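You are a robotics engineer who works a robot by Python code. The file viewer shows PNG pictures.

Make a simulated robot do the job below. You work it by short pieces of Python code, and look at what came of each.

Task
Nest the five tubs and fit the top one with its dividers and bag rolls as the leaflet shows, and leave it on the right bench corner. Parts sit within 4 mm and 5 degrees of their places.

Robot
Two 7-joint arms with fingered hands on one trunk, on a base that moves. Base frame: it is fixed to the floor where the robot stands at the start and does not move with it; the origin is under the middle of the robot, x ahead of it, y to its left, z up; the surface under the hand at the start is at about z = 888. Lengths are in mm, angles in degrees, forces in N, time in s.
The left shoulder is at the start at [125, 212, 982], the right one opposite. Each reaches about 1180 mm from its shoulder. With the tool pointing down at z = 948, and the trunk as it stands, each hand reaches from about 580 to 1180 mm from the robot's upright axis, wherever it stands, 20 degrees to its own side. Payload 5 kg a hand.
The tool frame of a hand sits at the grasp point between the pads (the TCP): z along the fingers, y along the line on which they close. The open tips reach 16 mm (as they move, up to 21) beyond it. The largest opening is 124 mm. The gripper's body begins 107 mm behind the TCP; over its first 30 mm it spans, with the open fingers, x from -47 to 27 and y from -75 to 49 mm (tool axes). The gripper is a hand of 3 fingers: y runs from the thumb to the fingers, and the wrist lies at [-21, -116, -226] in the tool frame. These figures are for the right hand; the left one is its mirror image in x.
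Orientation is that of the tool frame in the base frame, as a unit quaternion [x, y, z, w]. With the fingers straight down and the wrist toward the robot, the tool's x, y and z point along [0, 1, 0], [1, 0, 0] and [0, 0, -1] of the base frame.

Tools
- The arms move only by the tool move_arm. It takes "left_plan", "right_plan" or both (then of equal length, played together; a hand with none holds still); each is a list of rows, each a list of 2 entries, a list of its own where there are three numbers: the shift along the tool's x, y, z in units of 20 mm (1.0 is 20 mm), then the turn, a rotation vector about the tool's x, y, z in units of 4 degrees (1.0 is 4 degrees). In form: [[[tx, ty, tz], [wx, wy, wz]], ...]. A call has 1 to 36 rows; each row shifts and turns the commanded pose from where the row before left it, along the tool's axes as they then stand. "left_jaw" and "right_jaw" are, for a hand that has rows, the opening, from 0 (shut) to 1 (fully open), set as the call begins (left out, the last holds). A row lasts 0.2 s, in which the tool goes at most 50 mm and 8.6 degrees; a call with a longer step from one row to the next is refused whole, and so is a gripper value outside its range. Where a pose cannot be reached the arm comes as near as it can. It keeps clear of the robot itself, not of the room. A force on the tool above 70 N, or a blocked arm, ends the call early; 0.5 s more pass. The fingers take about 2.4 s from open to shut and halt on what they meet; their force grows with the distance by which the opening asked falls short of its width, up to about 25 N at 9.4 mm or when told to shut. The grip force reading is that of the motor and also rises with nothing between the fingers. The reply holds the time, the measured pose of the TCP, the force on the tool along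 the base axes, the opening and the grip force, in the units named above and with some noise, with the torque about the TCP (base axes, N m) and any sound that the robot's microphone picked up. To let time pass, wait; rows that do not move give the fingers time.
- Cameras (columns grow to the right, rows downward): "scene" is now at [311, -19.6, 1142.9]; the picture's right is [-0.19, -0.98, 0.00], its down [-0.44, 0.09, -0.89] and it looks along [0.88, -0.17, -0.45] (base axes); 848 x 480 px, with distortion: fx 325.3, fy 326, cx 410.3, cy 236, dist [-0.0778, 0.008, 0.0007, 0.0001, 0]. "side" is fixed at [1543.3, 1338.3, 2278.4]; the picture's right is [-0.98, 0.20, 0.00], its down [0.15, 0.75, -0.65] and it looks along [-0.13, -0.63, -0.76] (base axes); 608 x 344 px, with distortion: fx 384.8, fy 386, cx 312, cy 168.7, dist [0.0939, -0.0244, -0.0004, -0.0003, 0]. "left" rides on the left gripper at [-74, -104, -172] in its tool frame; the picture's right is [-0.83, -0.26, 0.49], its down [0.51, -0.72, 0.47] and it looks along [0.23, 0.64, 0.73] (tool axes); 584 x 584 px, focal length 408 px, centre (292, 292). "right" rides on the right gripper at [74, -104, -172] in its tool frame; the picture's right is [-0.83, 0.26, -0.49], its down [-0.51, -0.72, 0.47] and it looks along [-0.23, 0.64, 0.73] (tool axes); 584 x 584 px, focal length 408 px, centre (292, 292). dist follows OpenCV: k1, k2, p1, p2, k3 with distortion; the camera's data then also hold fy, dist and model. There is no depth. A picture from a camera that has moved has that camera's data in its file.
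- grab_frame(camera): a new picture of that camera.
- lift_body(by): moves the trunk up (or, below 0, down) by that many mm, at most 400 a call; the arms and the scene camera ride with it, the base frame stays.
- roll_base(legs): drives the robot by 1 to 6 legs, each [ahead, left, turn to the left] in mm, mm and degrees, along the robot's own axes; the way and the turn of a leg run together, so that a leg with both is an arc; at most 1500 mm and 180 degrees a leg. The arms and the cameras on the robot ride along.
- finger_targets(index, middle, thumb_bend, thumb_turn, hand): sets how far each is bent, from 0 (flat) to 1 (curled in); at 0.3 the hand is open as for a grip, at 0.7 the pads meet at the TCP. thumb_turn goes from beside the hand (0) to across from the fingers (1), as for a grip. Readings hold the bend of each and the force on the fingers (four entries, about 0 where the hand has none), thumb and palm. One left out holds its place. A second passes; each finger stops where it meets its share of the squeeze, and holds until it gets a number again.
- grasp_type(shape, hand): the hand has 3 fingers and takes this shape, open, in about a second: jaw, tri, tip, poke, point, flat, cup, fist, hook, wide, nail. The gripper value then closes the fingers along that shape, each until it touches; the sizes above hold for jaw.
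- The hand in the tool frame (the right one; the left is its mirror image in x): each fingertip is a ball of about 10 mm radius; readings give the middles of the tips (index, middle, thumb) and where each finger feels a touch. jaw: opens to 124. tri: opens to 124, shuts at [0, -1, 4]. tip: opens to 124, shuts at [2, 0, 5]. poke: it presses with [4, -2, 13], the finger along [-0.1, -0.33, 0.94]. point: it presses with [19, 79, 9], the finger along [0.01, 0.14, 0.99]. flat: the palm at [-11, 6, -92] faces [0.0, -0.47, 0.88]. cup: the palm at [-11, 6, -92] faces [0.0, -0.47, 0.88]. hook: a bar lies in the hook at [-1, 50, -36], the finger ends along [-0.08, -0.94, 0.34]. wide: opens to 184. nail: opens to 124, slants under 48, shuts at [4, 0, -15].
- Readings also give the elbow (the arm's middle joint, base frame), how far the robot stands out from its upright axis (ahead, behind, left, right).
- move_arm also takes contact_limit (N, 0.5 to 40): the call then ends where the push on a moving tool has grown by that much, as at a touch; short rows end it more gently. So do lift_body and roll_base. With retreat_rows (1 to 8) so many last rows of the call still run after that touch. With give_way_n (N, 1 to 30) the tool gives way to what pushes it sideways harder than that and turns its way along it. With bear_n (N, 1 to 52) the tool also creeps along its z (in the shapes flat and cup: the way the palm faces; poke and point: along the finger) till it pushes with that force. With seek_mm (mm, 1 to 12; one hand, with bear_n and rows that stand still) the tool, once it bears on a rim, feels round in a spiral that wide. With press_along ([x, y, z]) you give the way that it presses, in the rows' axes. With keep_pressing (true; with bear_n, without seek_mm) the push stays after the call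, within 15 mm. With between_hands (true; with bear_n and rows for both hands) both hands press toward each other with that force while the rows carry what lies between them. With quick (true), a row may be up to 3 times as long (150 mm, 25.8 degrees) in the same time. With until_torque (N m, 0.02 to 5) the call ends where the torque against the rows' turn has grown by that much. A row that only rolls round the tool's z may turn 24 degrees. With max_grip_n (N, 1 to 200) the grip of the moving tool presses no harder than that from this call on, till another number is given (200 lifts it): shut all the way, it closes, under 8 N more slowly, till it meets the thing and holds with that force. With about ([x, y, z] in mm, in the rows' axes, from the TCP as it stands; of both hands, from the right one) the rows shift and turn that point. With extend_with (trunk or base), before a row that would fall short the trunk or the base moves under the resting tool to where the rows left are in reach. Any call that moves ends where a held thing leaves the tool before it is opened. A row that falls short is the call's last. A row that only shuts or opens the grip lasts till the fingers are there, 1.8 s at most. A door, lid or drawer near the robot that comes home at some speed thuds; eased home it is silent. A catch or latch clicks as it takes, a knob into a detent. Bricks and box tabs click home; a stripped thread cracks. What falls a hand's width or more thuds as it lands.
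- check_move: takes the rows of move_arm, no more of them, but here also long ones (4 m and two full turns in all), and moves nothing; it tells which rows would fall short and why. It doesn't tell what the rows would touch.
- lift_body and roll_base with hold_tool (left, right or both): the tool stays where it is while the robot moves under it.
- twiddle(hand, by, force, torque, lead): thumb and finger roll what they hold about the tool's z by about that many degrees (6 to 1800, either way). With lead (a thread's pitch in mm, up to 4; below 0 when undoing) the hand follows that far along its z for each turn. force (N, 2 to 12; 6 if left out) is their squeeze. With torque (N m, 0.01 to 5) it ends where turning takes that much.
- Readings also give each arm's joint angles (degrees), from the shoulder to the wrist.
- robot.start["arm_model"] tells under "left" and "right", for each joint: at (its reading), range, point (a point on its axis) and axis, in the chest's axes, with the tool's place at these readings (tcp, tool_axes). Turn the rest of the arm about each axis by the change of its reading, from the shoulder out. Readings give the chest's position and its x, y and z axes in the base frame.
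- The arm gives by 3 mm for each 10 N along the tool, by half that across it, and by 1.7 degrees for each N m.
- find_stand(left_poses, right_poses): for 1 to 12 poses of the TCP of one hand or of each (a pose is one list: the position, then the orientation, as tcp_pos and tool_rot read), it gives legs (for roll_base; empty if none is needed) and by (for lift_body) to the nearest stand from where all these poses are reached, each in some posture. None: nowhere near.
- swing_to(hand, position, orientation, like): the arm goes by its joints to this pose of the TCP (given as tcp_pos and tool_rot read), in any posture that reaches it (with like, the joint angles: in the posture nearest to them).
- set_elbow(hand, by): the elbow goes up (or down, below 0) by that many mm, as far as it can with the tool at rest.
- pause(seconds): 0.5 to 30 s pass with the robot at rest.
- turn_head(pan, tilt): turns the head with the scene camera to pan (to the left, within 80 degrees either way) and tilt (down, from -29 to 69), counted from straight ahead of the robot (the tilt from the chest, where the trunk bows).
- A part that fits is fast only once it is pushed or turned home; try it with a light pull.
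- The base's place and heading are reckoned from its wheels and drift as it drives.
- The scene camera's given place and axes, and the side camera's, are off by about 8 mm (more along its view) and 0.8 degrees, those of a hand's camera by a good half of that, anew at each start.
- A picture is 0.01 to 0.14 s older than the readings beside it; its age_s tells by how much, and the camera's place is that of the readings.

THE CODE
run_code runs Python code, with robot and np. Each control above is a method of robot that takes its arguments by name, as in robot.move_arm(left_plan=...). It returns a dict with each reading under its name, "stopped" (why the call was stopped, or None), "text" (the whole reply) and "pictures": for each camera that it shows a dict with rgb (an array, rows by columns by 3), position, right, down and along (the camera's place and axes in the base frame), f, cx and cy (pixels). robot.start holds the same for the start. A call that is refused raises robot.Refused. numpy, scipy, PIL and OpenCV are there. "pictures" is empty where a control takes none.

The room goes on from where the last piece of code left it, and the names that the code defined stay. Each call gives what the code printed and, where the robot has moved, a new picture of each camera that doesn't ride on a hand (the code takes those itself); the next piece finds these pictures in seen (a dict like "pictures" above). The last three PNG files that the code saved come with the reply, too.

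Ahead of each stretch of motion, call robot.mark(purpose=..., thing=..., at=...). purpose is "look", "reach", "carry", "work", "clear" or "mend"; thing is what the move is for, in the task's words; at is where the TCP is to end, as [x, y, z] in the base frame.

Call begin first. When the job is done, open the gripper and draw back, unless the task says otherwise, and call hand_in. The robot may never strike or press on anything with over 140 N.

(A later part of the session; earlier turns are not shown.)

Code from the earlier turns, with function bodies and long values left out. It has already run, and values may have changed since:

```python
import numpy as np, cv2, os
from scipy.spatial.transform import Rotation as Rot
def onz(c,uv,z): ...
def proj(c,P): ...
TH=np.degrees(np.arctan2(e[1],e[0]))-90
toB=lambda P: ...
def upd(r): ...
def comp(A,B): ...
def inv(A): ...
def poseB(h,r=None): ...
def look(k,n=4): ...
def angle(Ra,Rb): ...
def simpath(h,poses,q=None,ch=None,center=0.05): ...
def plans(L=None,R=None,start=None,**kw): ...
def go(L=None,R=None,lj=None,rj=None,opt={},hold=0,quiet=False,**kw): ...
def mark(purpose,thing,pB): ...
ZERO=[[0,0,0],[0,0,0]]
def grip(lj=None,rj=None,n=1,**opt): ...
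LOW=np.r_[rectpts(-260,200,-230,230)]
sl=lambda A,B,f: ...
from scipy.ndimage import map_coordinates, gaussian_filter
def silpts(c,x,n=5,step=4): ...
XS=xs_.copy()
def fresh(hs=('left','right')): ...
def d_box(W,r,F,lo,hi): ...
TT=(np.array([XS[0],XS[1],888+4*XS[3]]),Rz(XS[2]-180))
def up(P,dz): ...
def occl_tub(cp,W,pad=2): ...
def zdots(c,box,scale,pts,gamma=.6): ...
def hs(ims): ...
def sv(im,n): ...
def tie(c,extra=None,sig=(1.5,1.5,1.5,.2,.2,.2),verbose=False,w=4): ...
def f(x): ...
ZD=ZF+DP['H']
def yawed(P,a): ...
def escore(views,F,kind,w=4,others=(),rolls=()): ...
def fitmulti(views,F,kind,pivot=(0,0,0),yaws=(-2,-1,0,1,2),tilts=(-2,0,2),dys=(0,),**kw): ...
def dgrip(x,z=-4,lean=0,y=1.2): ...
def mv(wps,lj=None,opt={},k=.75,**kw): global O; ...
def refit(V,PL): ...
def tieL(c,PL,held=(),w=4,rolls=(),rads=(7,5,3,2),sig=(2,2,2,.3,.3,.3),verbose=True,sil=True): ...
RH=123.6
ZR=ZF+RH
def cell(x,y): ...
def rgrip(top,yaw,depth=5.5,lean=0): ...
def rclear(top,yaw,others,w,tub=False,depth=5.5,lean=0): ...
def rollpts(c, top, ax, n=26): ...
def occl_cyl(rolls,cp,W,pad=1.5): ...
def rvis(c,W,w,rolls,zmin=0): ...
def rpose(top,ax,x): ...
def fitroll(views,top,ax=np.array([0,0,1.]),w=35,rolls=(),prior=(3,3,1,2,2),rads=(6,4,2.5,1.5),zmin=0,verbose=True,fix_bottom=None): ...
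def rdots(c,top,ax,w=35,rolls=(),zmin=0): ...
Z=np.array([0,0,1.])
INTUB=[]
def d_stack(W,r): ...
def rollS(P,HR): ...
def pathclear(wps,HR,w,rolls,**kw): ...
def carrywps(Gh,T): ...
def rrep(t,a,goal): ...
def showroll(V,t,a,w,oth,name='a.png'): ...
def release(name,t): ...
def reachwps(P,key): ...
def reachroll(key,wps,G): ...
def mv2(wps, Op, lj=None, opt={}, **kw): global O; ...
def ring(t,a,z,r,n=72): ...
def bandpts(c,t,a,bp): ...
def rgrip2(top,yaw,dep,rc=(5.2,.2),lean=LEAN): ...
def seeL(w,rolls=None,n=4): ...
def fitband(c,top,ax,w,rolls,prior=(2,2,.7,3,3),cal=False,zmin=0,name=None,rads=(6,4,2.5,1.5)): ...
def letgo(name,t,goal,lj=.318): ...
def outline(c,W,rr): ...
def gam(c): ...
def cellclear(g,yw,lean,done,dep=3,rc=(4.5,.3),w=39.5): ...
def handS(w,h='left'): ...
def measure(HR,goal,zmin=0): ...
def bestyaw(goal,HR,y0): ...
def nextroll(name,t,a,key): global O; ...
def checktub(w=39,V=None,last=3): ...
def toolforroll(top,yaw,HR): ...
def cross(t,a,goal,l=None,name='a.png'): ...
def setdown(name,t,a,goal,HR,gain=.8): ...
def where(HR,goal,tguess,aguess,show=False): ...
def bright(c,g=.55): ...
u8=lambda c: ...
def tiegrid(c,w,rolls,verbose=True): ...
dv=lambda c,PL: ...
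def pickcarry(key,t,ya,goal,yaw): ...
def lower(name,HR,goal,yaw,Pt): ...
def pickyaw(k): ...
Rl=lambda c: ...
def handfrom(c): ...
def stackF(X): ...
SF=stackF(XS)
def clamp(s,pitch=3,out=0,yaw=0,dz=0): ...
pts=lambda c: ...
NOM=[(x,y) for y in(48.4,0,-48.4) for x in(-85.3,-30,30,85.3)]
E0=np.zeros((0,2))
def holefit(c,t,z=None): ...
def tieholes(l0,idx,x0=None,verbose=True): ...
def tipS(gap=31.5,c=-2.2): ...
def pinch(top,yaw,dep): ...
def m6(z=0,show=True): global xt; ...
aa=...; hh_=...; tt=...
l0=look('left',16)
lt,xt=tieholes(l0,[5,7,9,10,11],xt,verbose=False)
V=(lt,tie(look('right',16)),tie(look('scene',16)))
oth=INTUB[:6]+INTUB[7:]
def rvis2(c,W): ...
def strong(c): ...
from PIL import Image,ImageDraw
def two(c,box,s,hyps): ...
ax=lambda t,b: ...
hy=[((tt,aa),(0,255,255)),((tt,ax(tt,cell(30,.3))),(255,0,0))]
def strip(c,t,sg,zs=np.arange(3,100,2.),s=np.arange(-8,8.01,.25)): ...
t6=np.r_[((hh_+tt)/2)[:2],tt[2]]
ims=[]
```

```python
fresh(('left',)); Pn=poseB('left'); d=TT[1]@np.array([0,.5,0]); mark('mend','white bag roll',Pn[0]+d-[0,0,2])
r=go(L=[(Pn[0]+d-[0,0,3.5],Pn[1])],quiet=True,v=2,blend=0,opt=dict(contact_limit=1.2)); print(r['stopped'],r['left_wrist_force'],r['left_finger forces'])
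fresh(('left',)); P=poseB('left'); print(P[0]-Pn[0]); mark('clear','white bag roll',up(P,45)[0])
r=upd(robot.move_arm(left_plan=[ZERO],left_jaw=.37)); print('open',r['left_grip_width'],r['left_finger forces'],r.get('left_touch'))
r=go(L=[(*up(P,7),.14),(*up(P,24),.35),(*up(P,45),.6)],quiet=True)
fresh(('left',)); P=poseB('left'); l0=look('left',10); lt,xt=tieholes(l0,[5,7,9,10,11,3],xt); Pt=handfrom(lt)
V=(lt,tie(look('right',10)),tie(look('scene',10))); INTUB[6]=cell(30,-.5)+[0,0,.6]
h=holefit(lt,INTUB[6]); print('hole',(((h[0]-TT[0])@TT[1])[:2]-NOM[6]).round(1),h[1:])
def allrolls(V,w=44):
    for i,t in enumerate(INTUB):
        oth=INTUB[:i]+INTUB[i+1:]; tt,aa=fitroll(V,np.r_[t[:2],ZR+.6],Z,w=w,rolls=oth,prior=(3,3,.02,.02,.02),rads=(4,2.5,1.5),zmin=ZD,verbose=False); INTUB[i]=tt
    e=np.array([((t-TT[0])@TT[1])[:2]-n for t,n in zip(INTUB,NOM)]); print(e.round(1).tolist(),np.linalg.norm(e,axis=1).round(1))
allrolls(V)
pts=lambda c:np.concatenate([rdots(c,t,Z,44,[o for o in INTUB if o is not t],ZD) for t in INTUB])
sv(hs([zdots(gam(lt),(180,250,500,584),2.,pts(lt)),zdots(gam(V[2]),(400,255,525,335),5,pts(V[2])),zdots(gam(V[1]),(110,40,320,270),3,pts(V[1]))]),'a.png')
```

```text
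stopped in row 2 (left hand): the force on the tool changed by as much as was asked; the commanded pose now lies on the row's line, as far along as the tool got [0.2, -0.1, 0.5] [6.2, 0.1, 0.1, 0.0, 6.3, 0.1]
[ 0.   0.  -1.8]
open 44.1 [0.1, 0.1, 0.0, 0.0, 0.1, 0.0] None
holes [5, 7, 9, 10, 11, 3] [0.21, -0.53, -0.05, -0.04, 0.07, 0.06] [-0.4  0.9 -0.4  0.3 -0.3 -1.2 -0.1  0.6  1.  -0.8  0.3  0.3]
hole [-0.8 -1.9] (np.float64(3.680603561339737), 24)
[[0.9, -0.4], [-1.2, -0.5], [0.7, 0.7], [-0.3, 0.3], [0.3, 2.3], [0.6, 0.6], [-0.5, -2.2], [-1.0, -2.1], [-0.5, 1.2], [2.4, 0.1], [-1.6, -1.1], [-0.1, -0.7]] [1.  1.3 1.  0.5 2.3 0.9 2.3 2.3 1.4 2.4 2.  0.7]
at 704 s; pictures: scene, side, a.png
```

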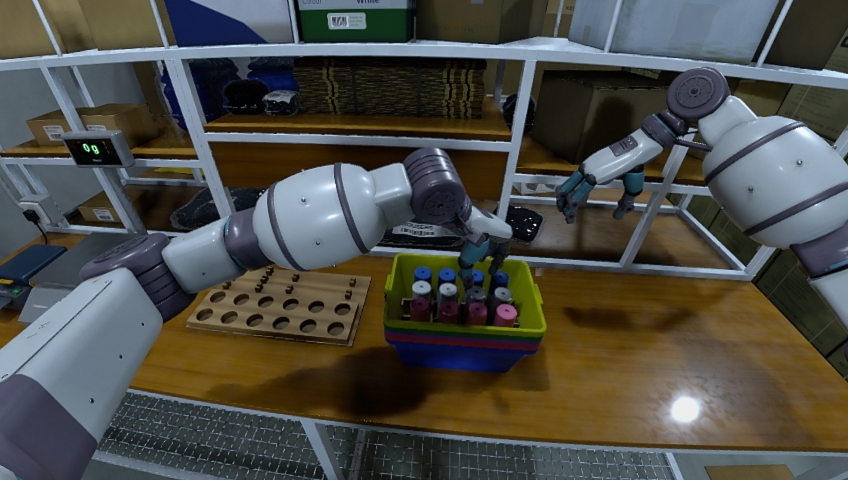

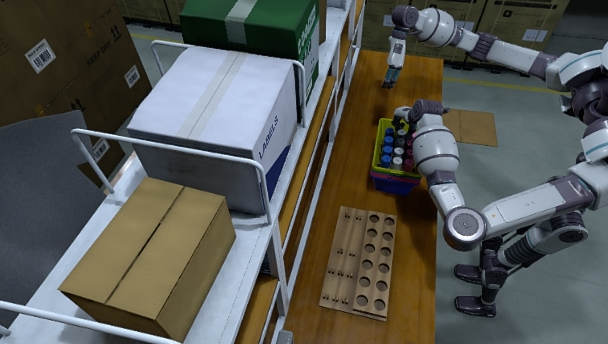

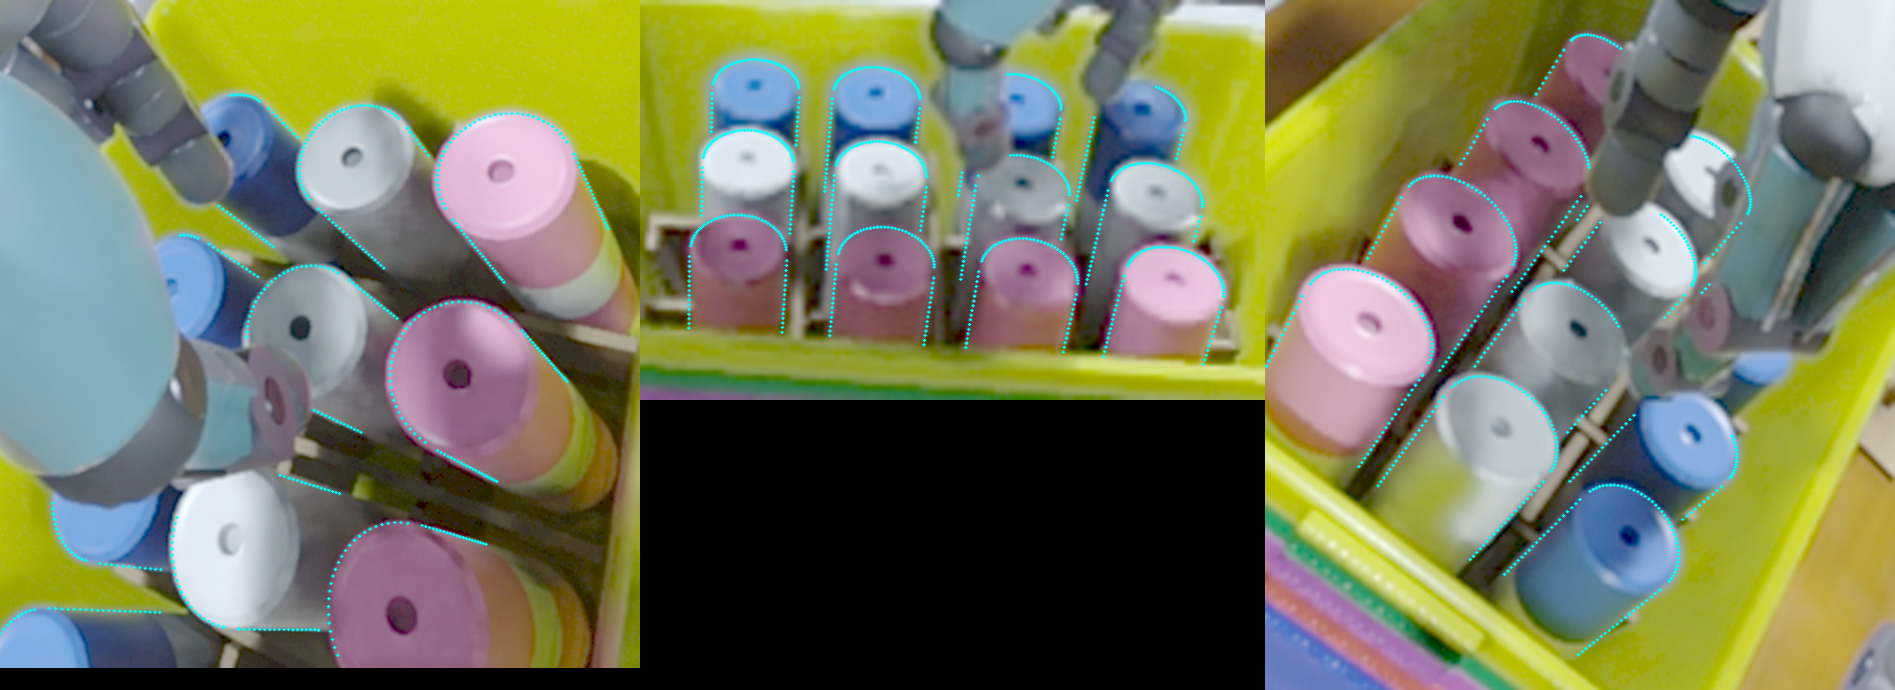

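```python
fresh(); PL,PR=poseB('left'),poseB('right')
preL,preR=comp(SF,clamp(-1,out=45)),comp(SF,clamp(1,out=45))
rv=Rot.from_matrix(preR[1]@PR[1].T).as_rotvec(); th=np.linalg.norm(rv); print(np.degrees(th),rv/th)
rv2=rv/th*(th-2*np.pi); rot=lambda f:Rot.from_rotvec(rv2*f).as_matrix()@PR[1]
S_=lambda x,y,z:SF[0]+SF[1]@np.array([x,y,z])
wR=[(S_(270,60,305),rot(.3)),(S_(275,20,240),rot(.62)),(S_(255,0,165),rot(.92)),(*preR,.6)]
wL=[(S_(-20,0,275),sl(PL[1],preL[1],.08)),(S_(-170,0,275),sl(PL[1],preL[1],.45)),(S_(-245,0,235),sl(PL[1],preL[1],.72)),(S_(-245,0,165),sl(PL[1],preL[1],.97)),(*preL,.6)]
def bodyS(h):
    S=np.array([(x,y,z,r) for x,y,z,r in[(-10,20,-110,35),(-10,-20,-120,35),(-12,-50,-160,40),(-20,-90,-200,45),(-21,-116,-226,55),(74,-104,-172,25)]],float)
    if h=='left': S[:,0]*=-1
    return S
def stackd(W,rr,F=None):
    F=F or SF; q=(W-F[0])@F[1]
    d1=d_box(W,rr,F,(-152.5,-102.5,121),(152.5,102.5,190)); d2=d_box(W,rr,F,(-161.5,-28,128),(161.5,28,188))
    zz=np.clip(q[:,2],0,121); d3=(np.sqrt(np.maximum(np.abs(q[:,0])-120.5-zz*.198,0)**2*.96+np.maximum(np.abs(q[:,1])-71.5-zz*.19,0)**2+(q[:,2]-zz)**2)-rr).min()
    return min(d1,d2,d3)
pl,PP=plans(wL,wR)
for h in('left','right'):
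    S=simpath(h,PP[h]); print(h,len(PP[h]),'max err',round(max(x[1] for x in S),1),round(max(x[2] for x in S),1))
    HSx=np.r_[handS(92,h),bodyS(h)]; o=[]
    for P in PP[h]: W=HSx[:,:3]@P[1].T+P[0]; o.append((round(float(stackd(W,HSx[:,3]))),round(float((W[:,2]-HSx[:,3]).min())),round(float((W[:,0]+HSx[:,3]).max()))))
    print(o)
    for x in S[::4]+S[-1:]: print('  ',x[0].round(),x[3][3].round(),x[3][5].round())
print(robot.check_move(**{k:v for k,v in pl.items()})['text'])
```

```text
173.05889130412524 [-0.  -0.7  0.8]
left 26 max err 0.0 0.0
[(33, 1111, 824), (51, 1129, 825), (62, 1140, 827), (61, 1139, 831), (58, 1136, 834), (54, 1132, 839), (50, 1128, 843), (47, 1125, 846), (43, 1121, 848), (40, 1118, 848), (37, 1113, 848), (37, 1103, 847), (38, 1093, 844), (38, 1082, 841), (43, 1071, 836), (53, 1061, 830), (63, 1051, 832), (70, 1039, 836), (72, 1026, 840), (73, 1012, 842), (73, 1000, 843), (73, 987, 842), (71, 977, 840), (57, 970, 839), (39, 966, 840), (29, 964, 840)]
   [ 79.  32. -69. 111.  64. -70.  27.] [ 531. 1284. 1245.] [ 694.  886. 1350.]
   [ 80.  41. -65. 110.  78. -74.  40.] [ 497. 1343. 1268.] [ 721.  980. 1387.]
   [ 79.  48. -64. 106.  89. -75.  52.] [ 454. 1390. 1273.] [ 744. 1072. 1375.]
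   [ 75.  55. -63. 103. 100. -75.  65.] [ 410. 1425. 1271.] [ 755. 1157. 1343.]
   [ 70.  60. -62. 100. 109. -73.  78.] [ 368. 1450. 1262.] [ 751. 1229. 1292.]
   [ 63.  62. -62.  99. 115. -67.  95.] [ 341. 1459. 1241.] [ 734. 1255. 1223.]
   [ 58.  60. -61. 101. 115. -60. 112.] [ 337. 1451. 1215.] [ 718. 1228. 1174.]
   [ 58.  59. -61. 101. 114. -60. 114.] [ 341. 1447. 1210.] [ 718. 1218. 1171.]
right 26 max err 0.0 0.0
[(124, 1193, 893), (123, 1191, 900), (121, 1187, 906), (119, 1181, 913), (117, 1175, 919), (115, 1169, 923), (113, 1163, 927), (109, 1154, 930), (103, 1142, 930), (97, 1130, 930), (92, 1118, 927), (88, 1105, 923), (87, 1091, 918), (88, 1078, 911), (87, 1064, 903), (86, 1050, 894), (85, 1036, 885), (84, 1022, 882), (83, 1009, 883), (83, 997, 881), (82, 985, 878), (80, 975, 874), (70, 969, 870), (53, 967, 868), (38, 965, 865), (29, 964, 863)]
   [ 75.  49. -44.  87.  96. -93. -56.] [ 471.  285. 1266.] [ 838.  452. 1450.]
   [ 80.  51. -54.  82. 102. -93. -30.] [ 472.  278. 1293.] [ 864.  433. 1431.]
   [ 82.  53. -61.  78. 109. -93.  -6.] [ 462.  267. 1300.] [ 875.  400. 1390.]
   [ 79.  57. -65.  78. 115. -90.  19.] [ 436.  248. 1290.] [ 863.  362. 1326.]
   [ 73.  61. -66.  80. 121. -84.  45.] [ 400.  227. 1273.] [ 830.  334. 1260.]
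   [ 64.  65. -64.  86. 125. -76.  72.] [ 359.  207. 1258.] [ 783.  325. 1199.]
   [ 59.  66. -62.  94. 124. -66.  98.] [ 343.  204. 1244.] [ 748.  370. 1173.]
   [ 58.  66. -62.  95. 123. -65. 101.] [ 343.  205. 1240.] [ 744.  380. 1171.]
every row is in reach
left fingertips at the last pose, as now bent (base frame): [[1101.0, 580.0, 1013.0], [1114.0, 642.0, 1053.0], [1100.0, 579.0, 1079.0]]
right fingertips at the last pose, as now bent (base frame): [[953.0, 215.0, 996.0], [930.0, 225.0, 996.0], [946.0, 223.0, 1093.0]]
at 704 s; pictures: scene, side
```

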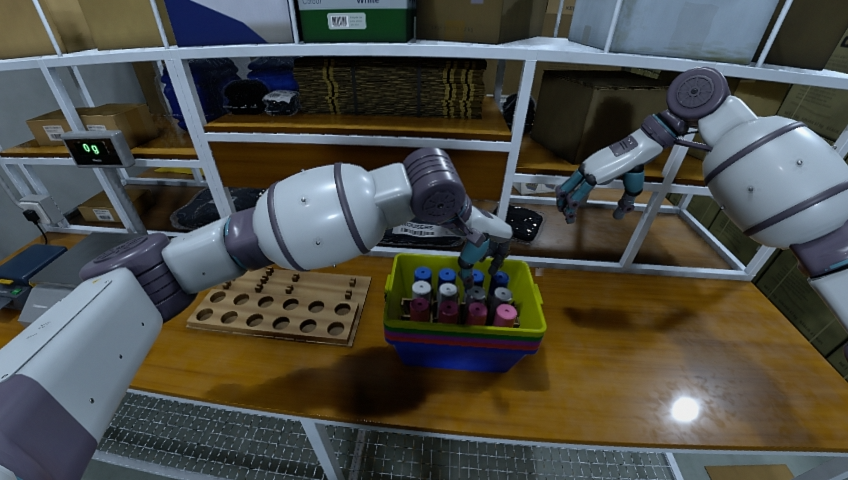

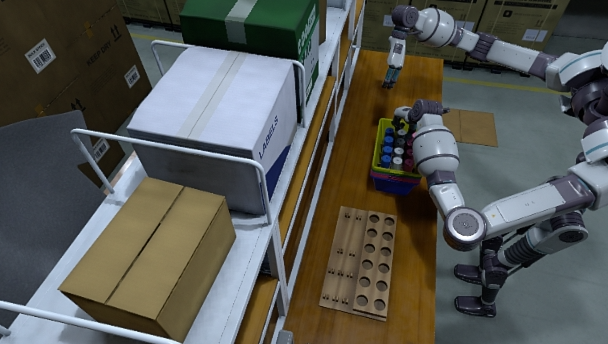

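```python
mark('reach','stack of tubs',comp(SF,clamp(-1))[0])
r=upd(robot.grasp_type(shape='jaw',hand='left')); print(r['left_fingertips'],r['left_finger forces'])
fresh(); r=go(L=wL,R=wR,lj=.72,rj=.72,opt=dict(max_grip_n=200))
fresh(); V0=(look('left',8),look('right',8),look('scene',8))
for h in('left','right'): print(h,r[h+'_fingertips'],r[h+'_grip_width'])
sv(hs([zdots(gam(V0[0]),(0,0,584,584),1.6,silpts(V0[0],XS)[0]),zdots(gam(V0[1]),(0,0,584,584),1.6,silpts(V0[1],XS)[0])]),'a.png')
```

```text
[[-7.9, 68.3, 5.2], [14.6, 64.2, 4.8], [-0.4, -71.4, 2.5]] [0.1, 0.1, 0.0, 0.0, 0.0, 0.1]
stopped: None | clock 710.5 | base [470.2, 695.6, -23.8] | out [711.0, 260.0, 697.0, 714.0] | trunk [-557.0, 6.0]
left tcpB [ 745.2  997.9 1044.6] F [0.3, -0.2, 0.1] M [-0.07, -0.01, -0.02] w 91.3 gf 0.0 ff [0.0, 0.0, 0.0, 0.0, 0.0, 0.0] q [55.1, 58.7, -57.7, 101.9, 112.1, -60.6, 114.9]
right tcpB [ 759.   601.4 1046.1] F [0.9, -0.5, 0.2] M [0.0, -0.02, -0.05] w 87.5 gf 0.0 ff [0.1, 0.0, 0.0, 0.1, 0.0, 0.0] q [49.2, 62.8, -48.7, 94.8, 117.7, -69.7, 104.2]
left joints allow a turn about the tool's z of: [270.0, -100.0]
right joints allow a turn about the tool's z of: [100.0, -220.0]
left 26 rows, err [-1.  -1.4  0.9] 0.4
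right 26 rows, err [0.2 1.7 2.4] 0.3
left [[-7.6, 54.6, 4.8], [15.2, 53.7, 5.3], [0.5, -55.6, 4.5]] 91.3
right [[8.6, 54.7, 5.3], [-15.9, 54.1, 5.1], [0.1, -55.1, 4.2]] 87.5
at 711 s; pictures: scene, side, a.png
```

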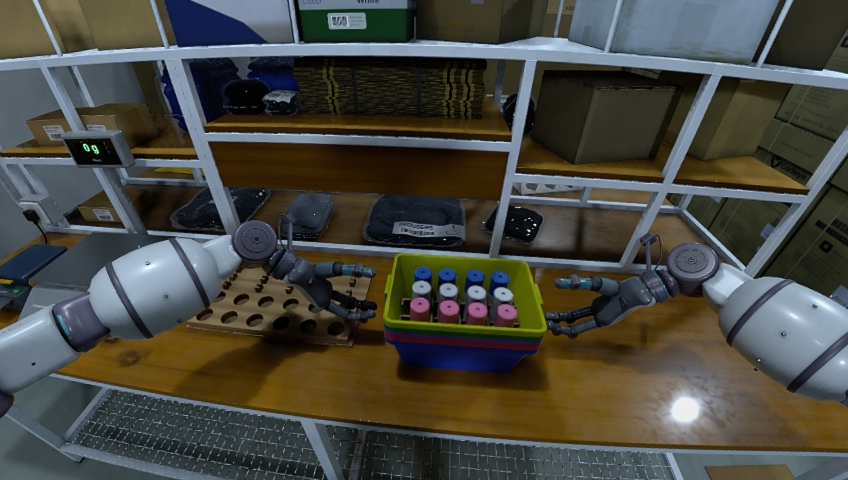

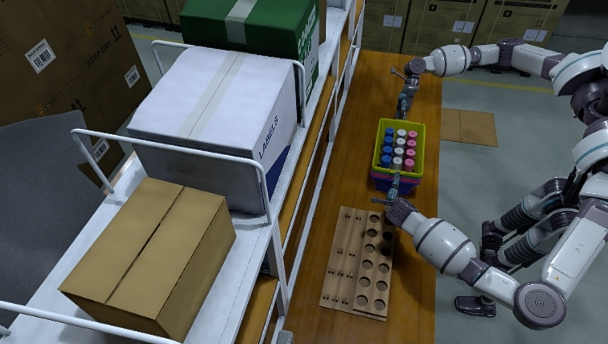

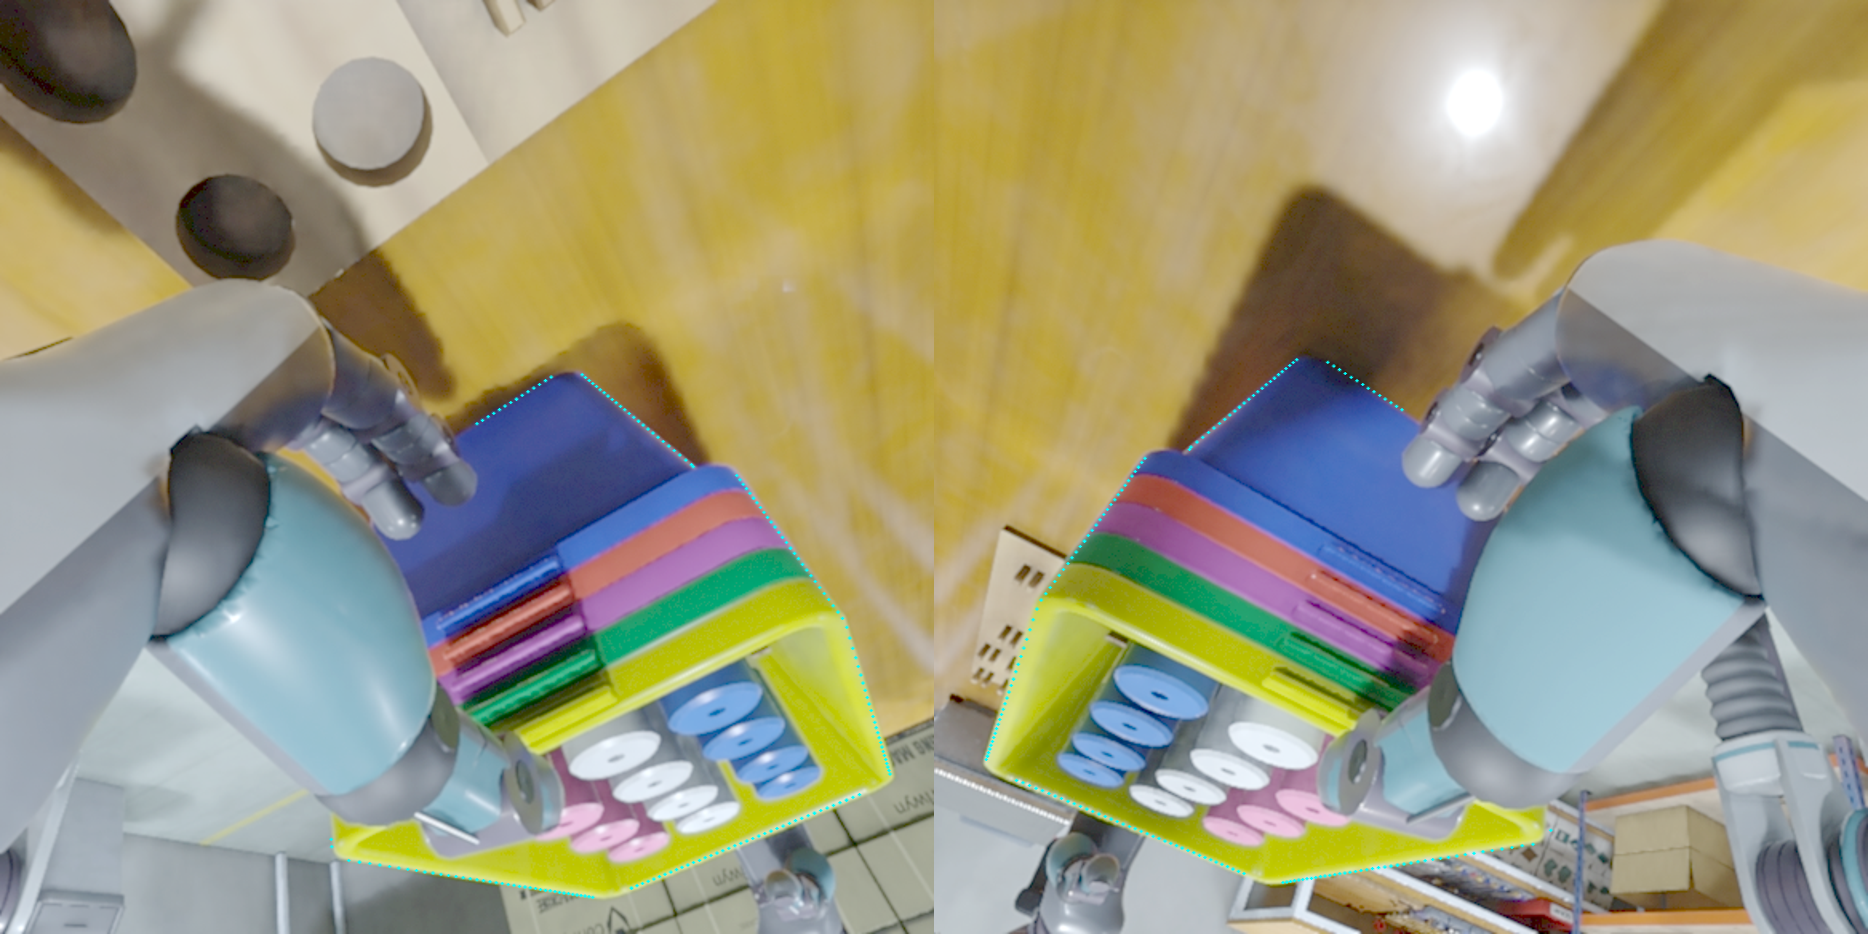

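```python
def truehand(h,c0,X=None):
    P=poseB(h); c=tie(c0,sig=(3,3,3,.3,.3,.3),verbose=True); M=Rl(c)@Rl(c0).T
    return (np.array(c['position'])+M@(P[0]-np.array(c0['position'])),M@P[1]),c
TH_={}
for h,c0 in(('left',V0[0]),('right',V0[1])):
    TH_[h],_=truehand(h,c0); print(h,(TH_[h][0]-poseB(h)[0])@SF[1],round(angle(TH_[h][1],poseB(h)[1]),2))
st={h:((TH_[h][0]*.6+poseB(h)[0]*.4),poseB(h)[1]) for h in TH_}
GL,GR=comp(SF,clamp(-1,out=-.5)),comp(SF,clamp(1,out=-.5))
mark('reach','stack of tubs',GL[0])
r=go(L=[comp(SF,clamp(-1,out=20)),(*GL,.6)],R=[comp(SF,clamp(1,out=20)),(*GR,.6)],start=st,v=9,blend=0,opt=dict(contact_limit=4))
fresh(); V0=(look('left',8),look('right',8)); ims=[]
for h,c0,G in(('left',V0[0],GL),('right',V0[1],GR)):
    Ph,c=truehand(h,c0); tips=np.array(r[h+'_fingertips'])@Ph[1].T+Ph[0]; print(h,'off',(Ph[0]-G[0])@SF[1],'tips',((tips-SF[0])@SF[1]).round(1).tolist(),r.get(h+'_touch'))
    ims.append(zdots(gam(c),(130,180,480,584) if h=='left' else (104,180,454,584),2.4,silpts(c,XS)[0]))
sv(hs(ims),'a.png')
```

```text
tie left [1.51, 1.41, -0.49, 0.3, -0.38, 0.23] [0.2 0.9]
left [-0.1 -0.1  0.4] 0.54
tie right [0.41, 0.3, -0.58, 0.17, 0.16, 0.08] [0.2 0.8]
right [ 1.  -0.5 -0.1] 0.25
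stopped: None | clock 712.7 | base [470.3, 695.5, -23.8] | out [712.0, 260.0, 682.0, 706.0] | trunk [-557.0, 6.0]
left tcpB [ 750.5  957.6 1042.9] F [0.1, 0.8, -0.7] M [0.03, -0.01, 0.01] w 91.3 gf 0.0 ff [0.0, 0.1, 0.0, 0.0, 0.1, 0.1] q [56.9, 55.5, -60.0, 102.4, 109.5, -59.2, 118.3]
right tcpB [ 759.4  643.9 1042.4] F [-0.2, -0.9, -0.1] M [0.0, 0.03, 0.0] w 87.5 gf 0.1 ff [0.0, 0.1, 0.1, 0.0, 0.0, 0.0] q [49.8, 60.3, -49.9, 97.5, 114.2, -67.4, 108.7]
left joints allow a turn about the tool's z of: [270.0, -90.0]
right joints allow a turn about the tool's z of: [100.0, -250.0]
left 7 rows, err [ 2.9  3.8 -0.8] 0.3
right 7 rows, err [ 2.  -1.3 -1.3] 0.2
tie left [1.82, 1.91, -0.24, 0.09, -0.57, 0.23] [0.2 0.7]
left off [-2.3  1.3  0.2] tips [[-154.9, 12.5, 101.1], [-154.7, -10.3, 101.9], [-149.0, 4.0, 211.1]] None
tie right [2.15, -0.56, -0.1, 0.0, 0.04, 0.05] [0.2 1.2]
right off [ 2.2 -0.1 -3. ] tips [[154.5, 12.0, 97.8], [154.7, -12.5, 98.4], [149.2, 3.6, 207.5]] None
at 713 s; pictures: scene, side, a.png
```

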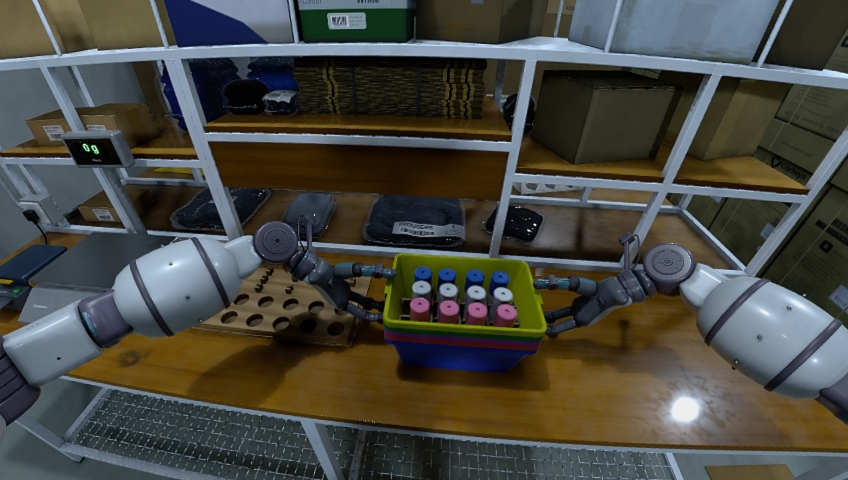

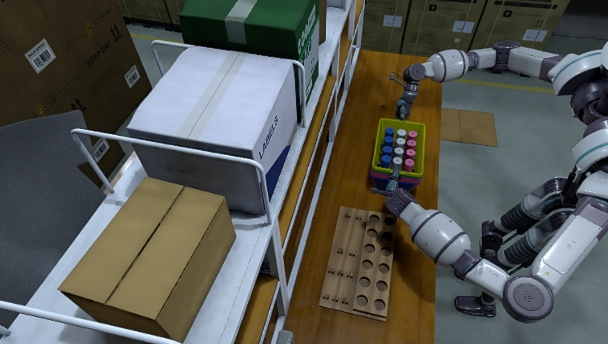

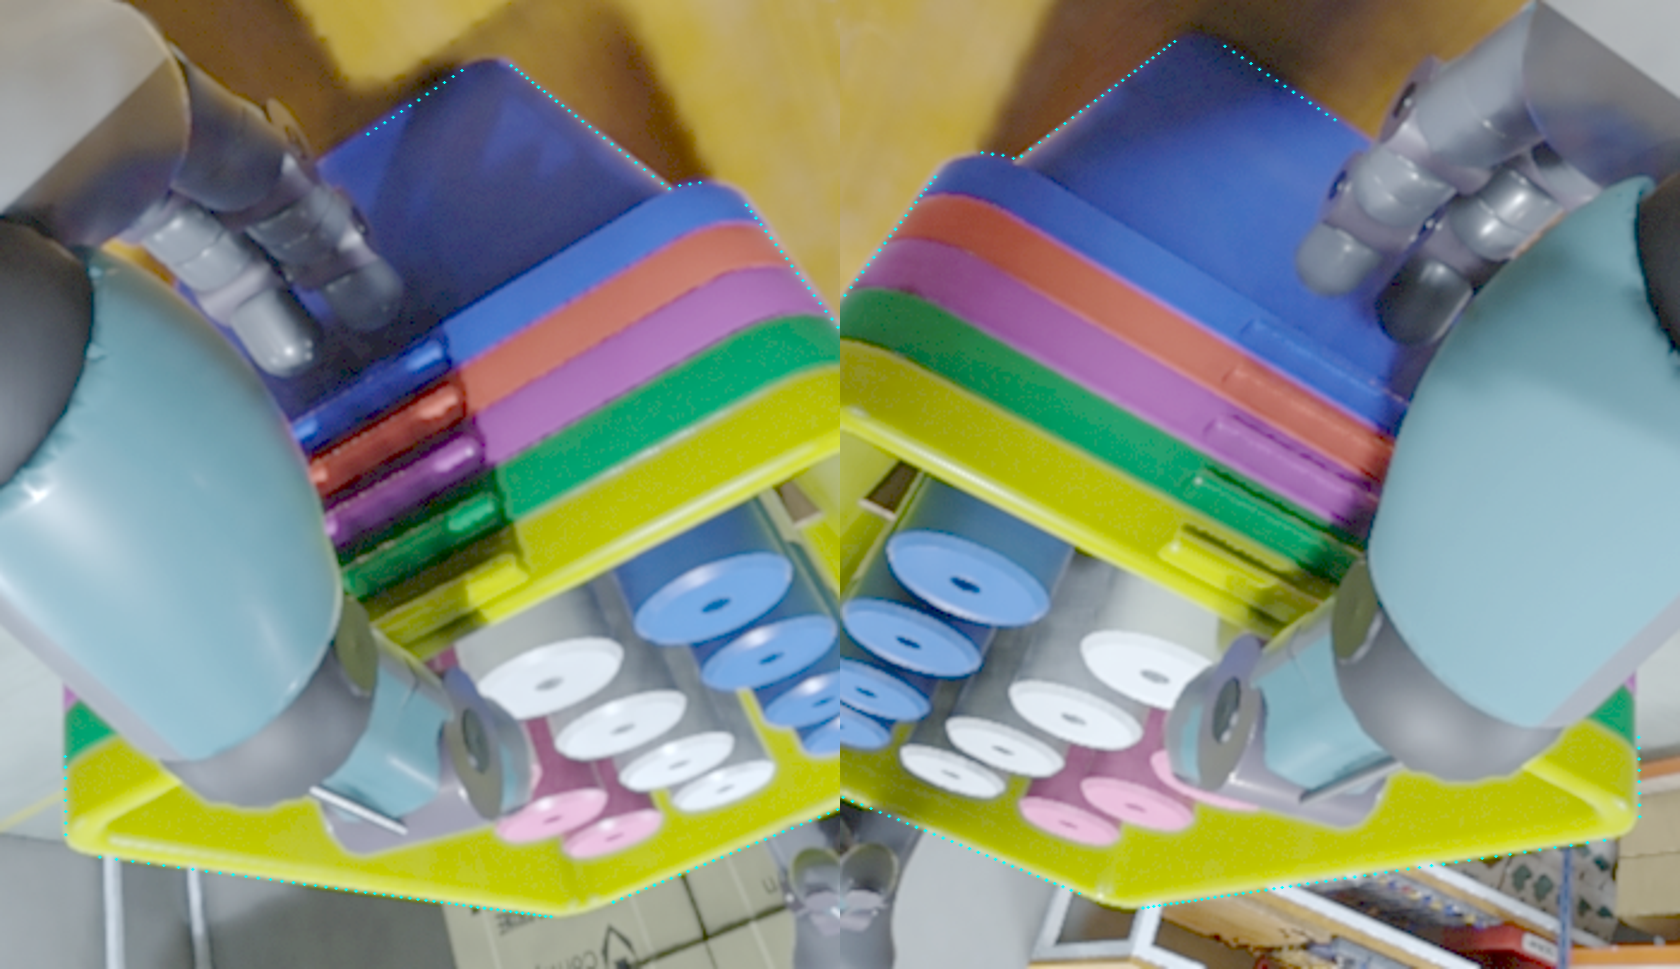

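```python
fresh(); PL,PR=poseB('left'),poseB('right')
r=go(L=[(PL[0]+SF[1]@np.array([3.4,-1,0]),PL[1])],R=[(PR[0]+SF[1]@np.array([-3.2,0,2.6]),PR[1])],v=3,blend=0,opt=dict(contact_limit=5),quiet=True); print(r['stopped'],r['left_wrist_force'],r['right_wrist_force'],r.get('left_touch'),r.get('right_touch'))
r=grip(lj=0,rj=0,n=3,max_grip_n=200)
for h in('left','right'):
    P=poseB(h); print(h,[None if t is None else ((P[0]+P[1]@np.array(t)-SF[0])@SF[1]).round(1).tolist() for t in r[h+'_touch']])
```

```text
None [-0.3, 0.7, -0.2] [-0.8, -0.2, 1.7] None None
stopped: None | clock 719.0 | base [470.2, 695.5, -23.8] | out [711.0, 260.0, 682.0, 706.0] | trunk [-557.0, 6.0]
left tcpB [ 748.2  956.1 1042.4] F [2.1, 5.0, -2.9] M [0.25, -0.11, -0.08] w 59.4 gf 25.2 ff [14.6, 12.6, 0.0, 0.0, 22.9, 0.0] q [57.1, 55.6, -60.2, 102.6, 108.8, -59.3, 118.9]
right tcpB [ 758.9  645.1 1043.9] F [-0.5, -3.4, -0.6] M [-0.13, 0.09, 0.04] w 59.7 gf 25.9 ff [16.2, 10.3, 0.1, 0.1, 24.5, 0.0] q [50.0, 60.4, -49.9, 97.8, 113.9, -67.4, 109.2]
left_mean force: [1.44, 3.87, -2.09]
left_touch: [[-8.8, 32.0, 5.8], [13.6, 33.0, 8.4], [0.1, -36.2, 3.2]]
right_mean force: [-1.18, -2.95, -1.1]
right_touch: [[8.8, 34.5, 5.7], [-15.3, 34.5, 6.9], [-0.2, -34.4, 4.0]]
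left joints allow a turn about the tool's z of: [270.0, -90.0]
right joints allow a turn about the tool's z of: [100.0, -260.0]
left tips [[-9.2, 38.8, 5.4], [14.6, 39.0, 5.2], [1.0, -43.1, 4.7]] bend [0.51, 0.51, 0.5, 1.0]
right tips [[8.9, 39.3, 4.5], [-14.8, 41.2, 4.7], [0.1, -41.5, 4.2]] bend [0.5, 0.5, 0.52, 1.0]
left [[-152.9, 13.0, 122.1], [-150.5, -9.4, 120.9], [-151.3, 3.9, 190.3]]
right [[151.0, 13.8, 121.1], [149.8, -10.3, 121.0], [148.4, 4.8, 190.0]]
at 719 s; pictures: scene, side
```

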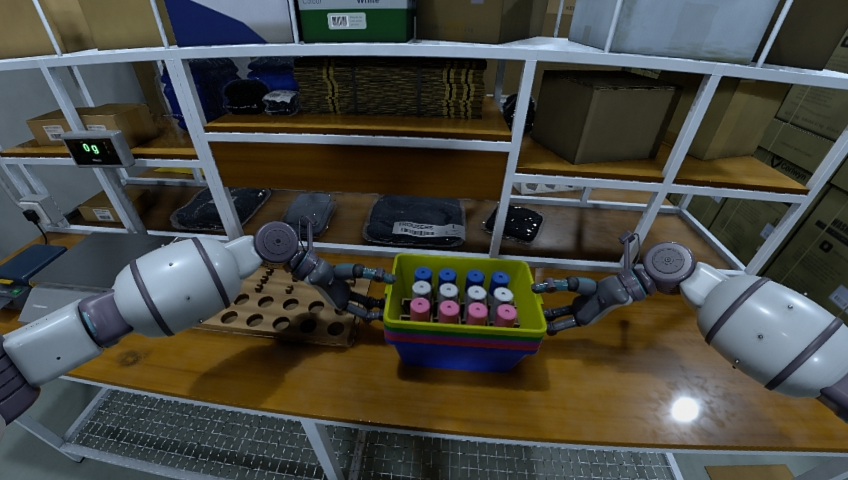

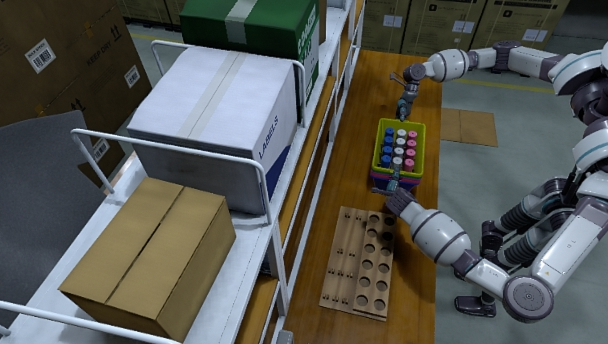

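```python
fresh(); PL,PR=poseB('left'),poseB('right'); HL0,HR0=comp(inv(SF),PL),comp(inv(SF),PR)
mark('carry','stack of tubs',PL[0]+[0,0,28])
r=go(L=[(*up(PL,6),.5),up(PL,28)],R=[(*up(PR,6),.5),up(PR,28)],v=5,hold=2)
for h in('left','right'): print(h,r[h+'_fingertips'],r[h+'_touch'],r.get(h+'_mean force'))
fresh(); V0=(look('left',6),look('right',6),look('scene',6))
sv(hs([zdots(gam(V0[0]),(130,180,584,584),1.6,E0),zdots(gam(V0[1]),(0,180,454,584),1.6,E0),zdots(gam(V0[2]),(350,225,580,385),2.3,E0)]),'a.png')
```

```text
stopped: None | clock 723.5 | base [470.2, 695.5, -23.8] | out [712.0, 260.0, 685.0, 711.0] | trunk [-557.0, 6.0]
left tcpB [ 750.6  956.3 1065.5] F [2.2, 5.6, -11.7] M [0.35, -0.17, -0.02] w 59.3 gf 25.2 ff [19.1, 16.2, 0.0, 0.1, 20.6, 0.0] q [58.6, 56.2, -59.5, 104.0, 108.9, -60.7, 121.2]
right tcpB [ 760.1  643.8 1068.2] F [-1.9, -5.6, -12.1] M [-0.3, 0.08, 0.04] w 59.1 gf 24.9 ff [20.3, 12.9, 0.0, 0.0, 20.5, 0.0] q [52.2, 61.4, -50.5, 99.3, 114.3, -68.0, 111.4]
left_mean force: [2.33, 5.91, -11.97]
left_touch: [[-7.4, 33.0, 5.9], [14.4, 34.1, 8.0], [0.0, -32.9, 3.9]]
right_mean force: [-2.13, -5.78, -11.24]
right_touch: [[7.4, 36.4, 6.3], [-15.2, 37.2, 6.9], [-0.3, -30.4, 4.4]]
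left joints allow a turn about the tool's z of: [270.0, -90.0]
right joints allow a turn about the tool's z of: [90.0, -260.0]
left 10 rows, err [ 3.2  0.2 -4.5] 0.4
right 10 rows, err [ 4.1 -1.2 -4.5] 0.5
left [[-8.4, 40.4, 5.2], [15.7, 40.8, 5.7], [-0.3, -41.4, 3.5]] [[-7.4, 33.0, 5.9], [14.4, 34.1, 8.0], [0.0, -32.9, 3.9]] [2.33, 5.91, -11.97]
right [[8.4, 41.5, 4.5], [-16.3, 43.6, 4.4], [0.3, -38.8, 2.6]] [[7.4, 36.4, 6.3], [-15.2, 37.2, 6.9], [-0.3, -30.4, 4.4]] [-2.13, -5.78, -11.24]
at 725 s; pictures: scene, side, a.png
```

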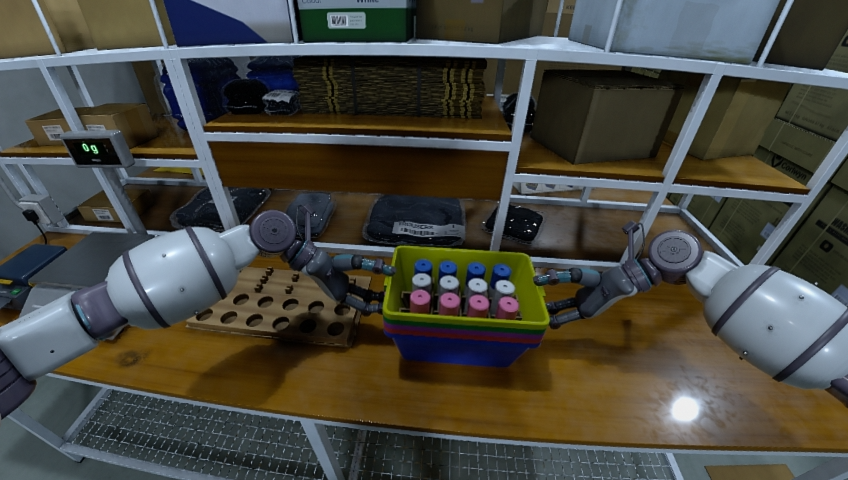

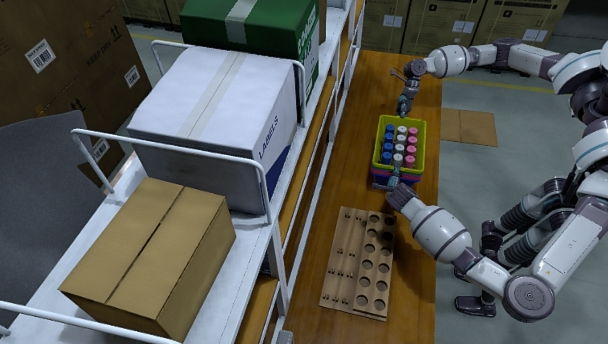

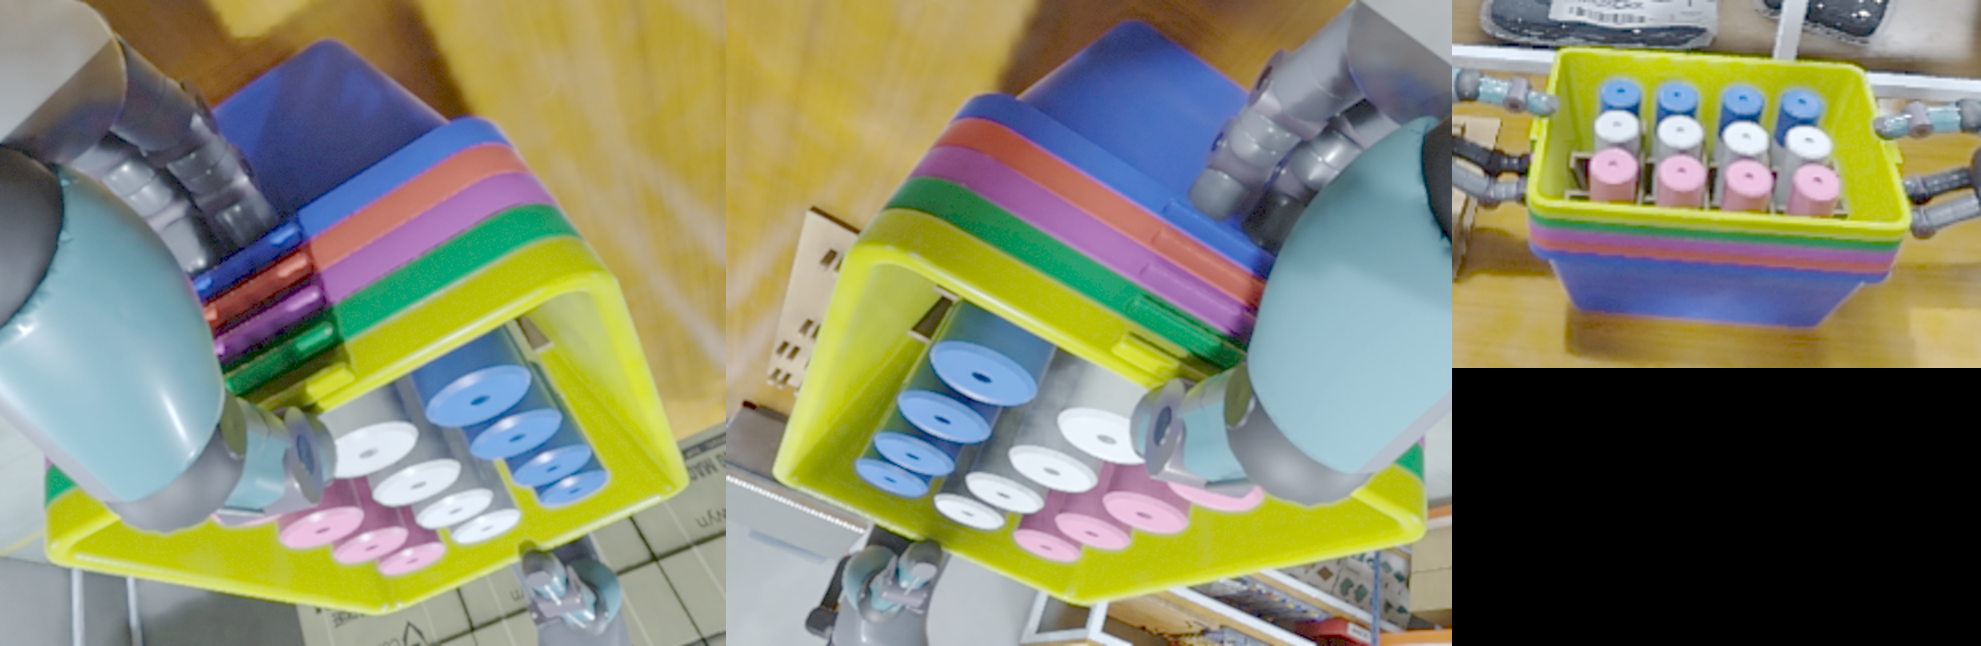

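```python
sd=look('side',8); sc=look('scene',8)
for p in[(442,110),(493,113),(497,147),(441,146)]: print('cardboard',onz(sd,np.array([p]),0).round())
for p in[(443,58),(360,52),(436,340),(440,200)]: print('bench side',onz(sd,np.array([p]),888).round())
for p in[(484,270),(455,272),(484,304),(455,303)]: print('feet',onz(sd,np.array([p]),0).round())
sv(hs([zdots(gam(sd),(340,20,608,344),3,E0),zdots(gam(sc),(548,200,848,480),3.4,E0)]),'a.png'); print(LOW.round().tolist()); print(toB([0,0,0]),TH)
```

```text
cardboard [ 340. -886.    0.]
cardboard [ -75. -933.    0.]
cardboard [ -84. -529.    0.]
cardboard [ 337. -447.    0.]
bench side [ 536. -287.  888.]
bench side [1034. -252.  888.]
bench side [ 526. 1375.  888.]
bench side [522. 786. 888.]
feet [ 62. 571.   0.]
feet [232. 627.   0.]
feet [ 74. 790.   0.]
feet [235. 825.   0.]
[[-260.0, -230.0], [-194.0, -230.0], [-129.0, -230.0], [-63.0, -230.0], [3.0, -230.0], [69.0, -230.0], [134.0, -230.0], [200.0, -230.0], [200.0, -230.0], [200.0, -164.0], [200.0, -99.0], [200.0, -33.0], [200.0, 33.0], [200.0, 99.0], [200.0, 164.0], [200.0, 230.0], [200.0, 230.0], [134.0, 230.0], [69.0, 230.0], [3.0, 230.0], [-63.0, 230.0], [-129.0, 230.0], [-194.0, 230.0], [-260.0, 230.0], [-260.0, 230.0], [-260.0, 164.0], [-260.0, 99.0], [-260.0, 33.0], [-260.0, -33.0], [-260.0, -99.0], [-260.0, -164.0], [-260.0, -230.0]]
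[0. 0. 0.] -25.38790629109593
at 727 s; pictures: a.png
```

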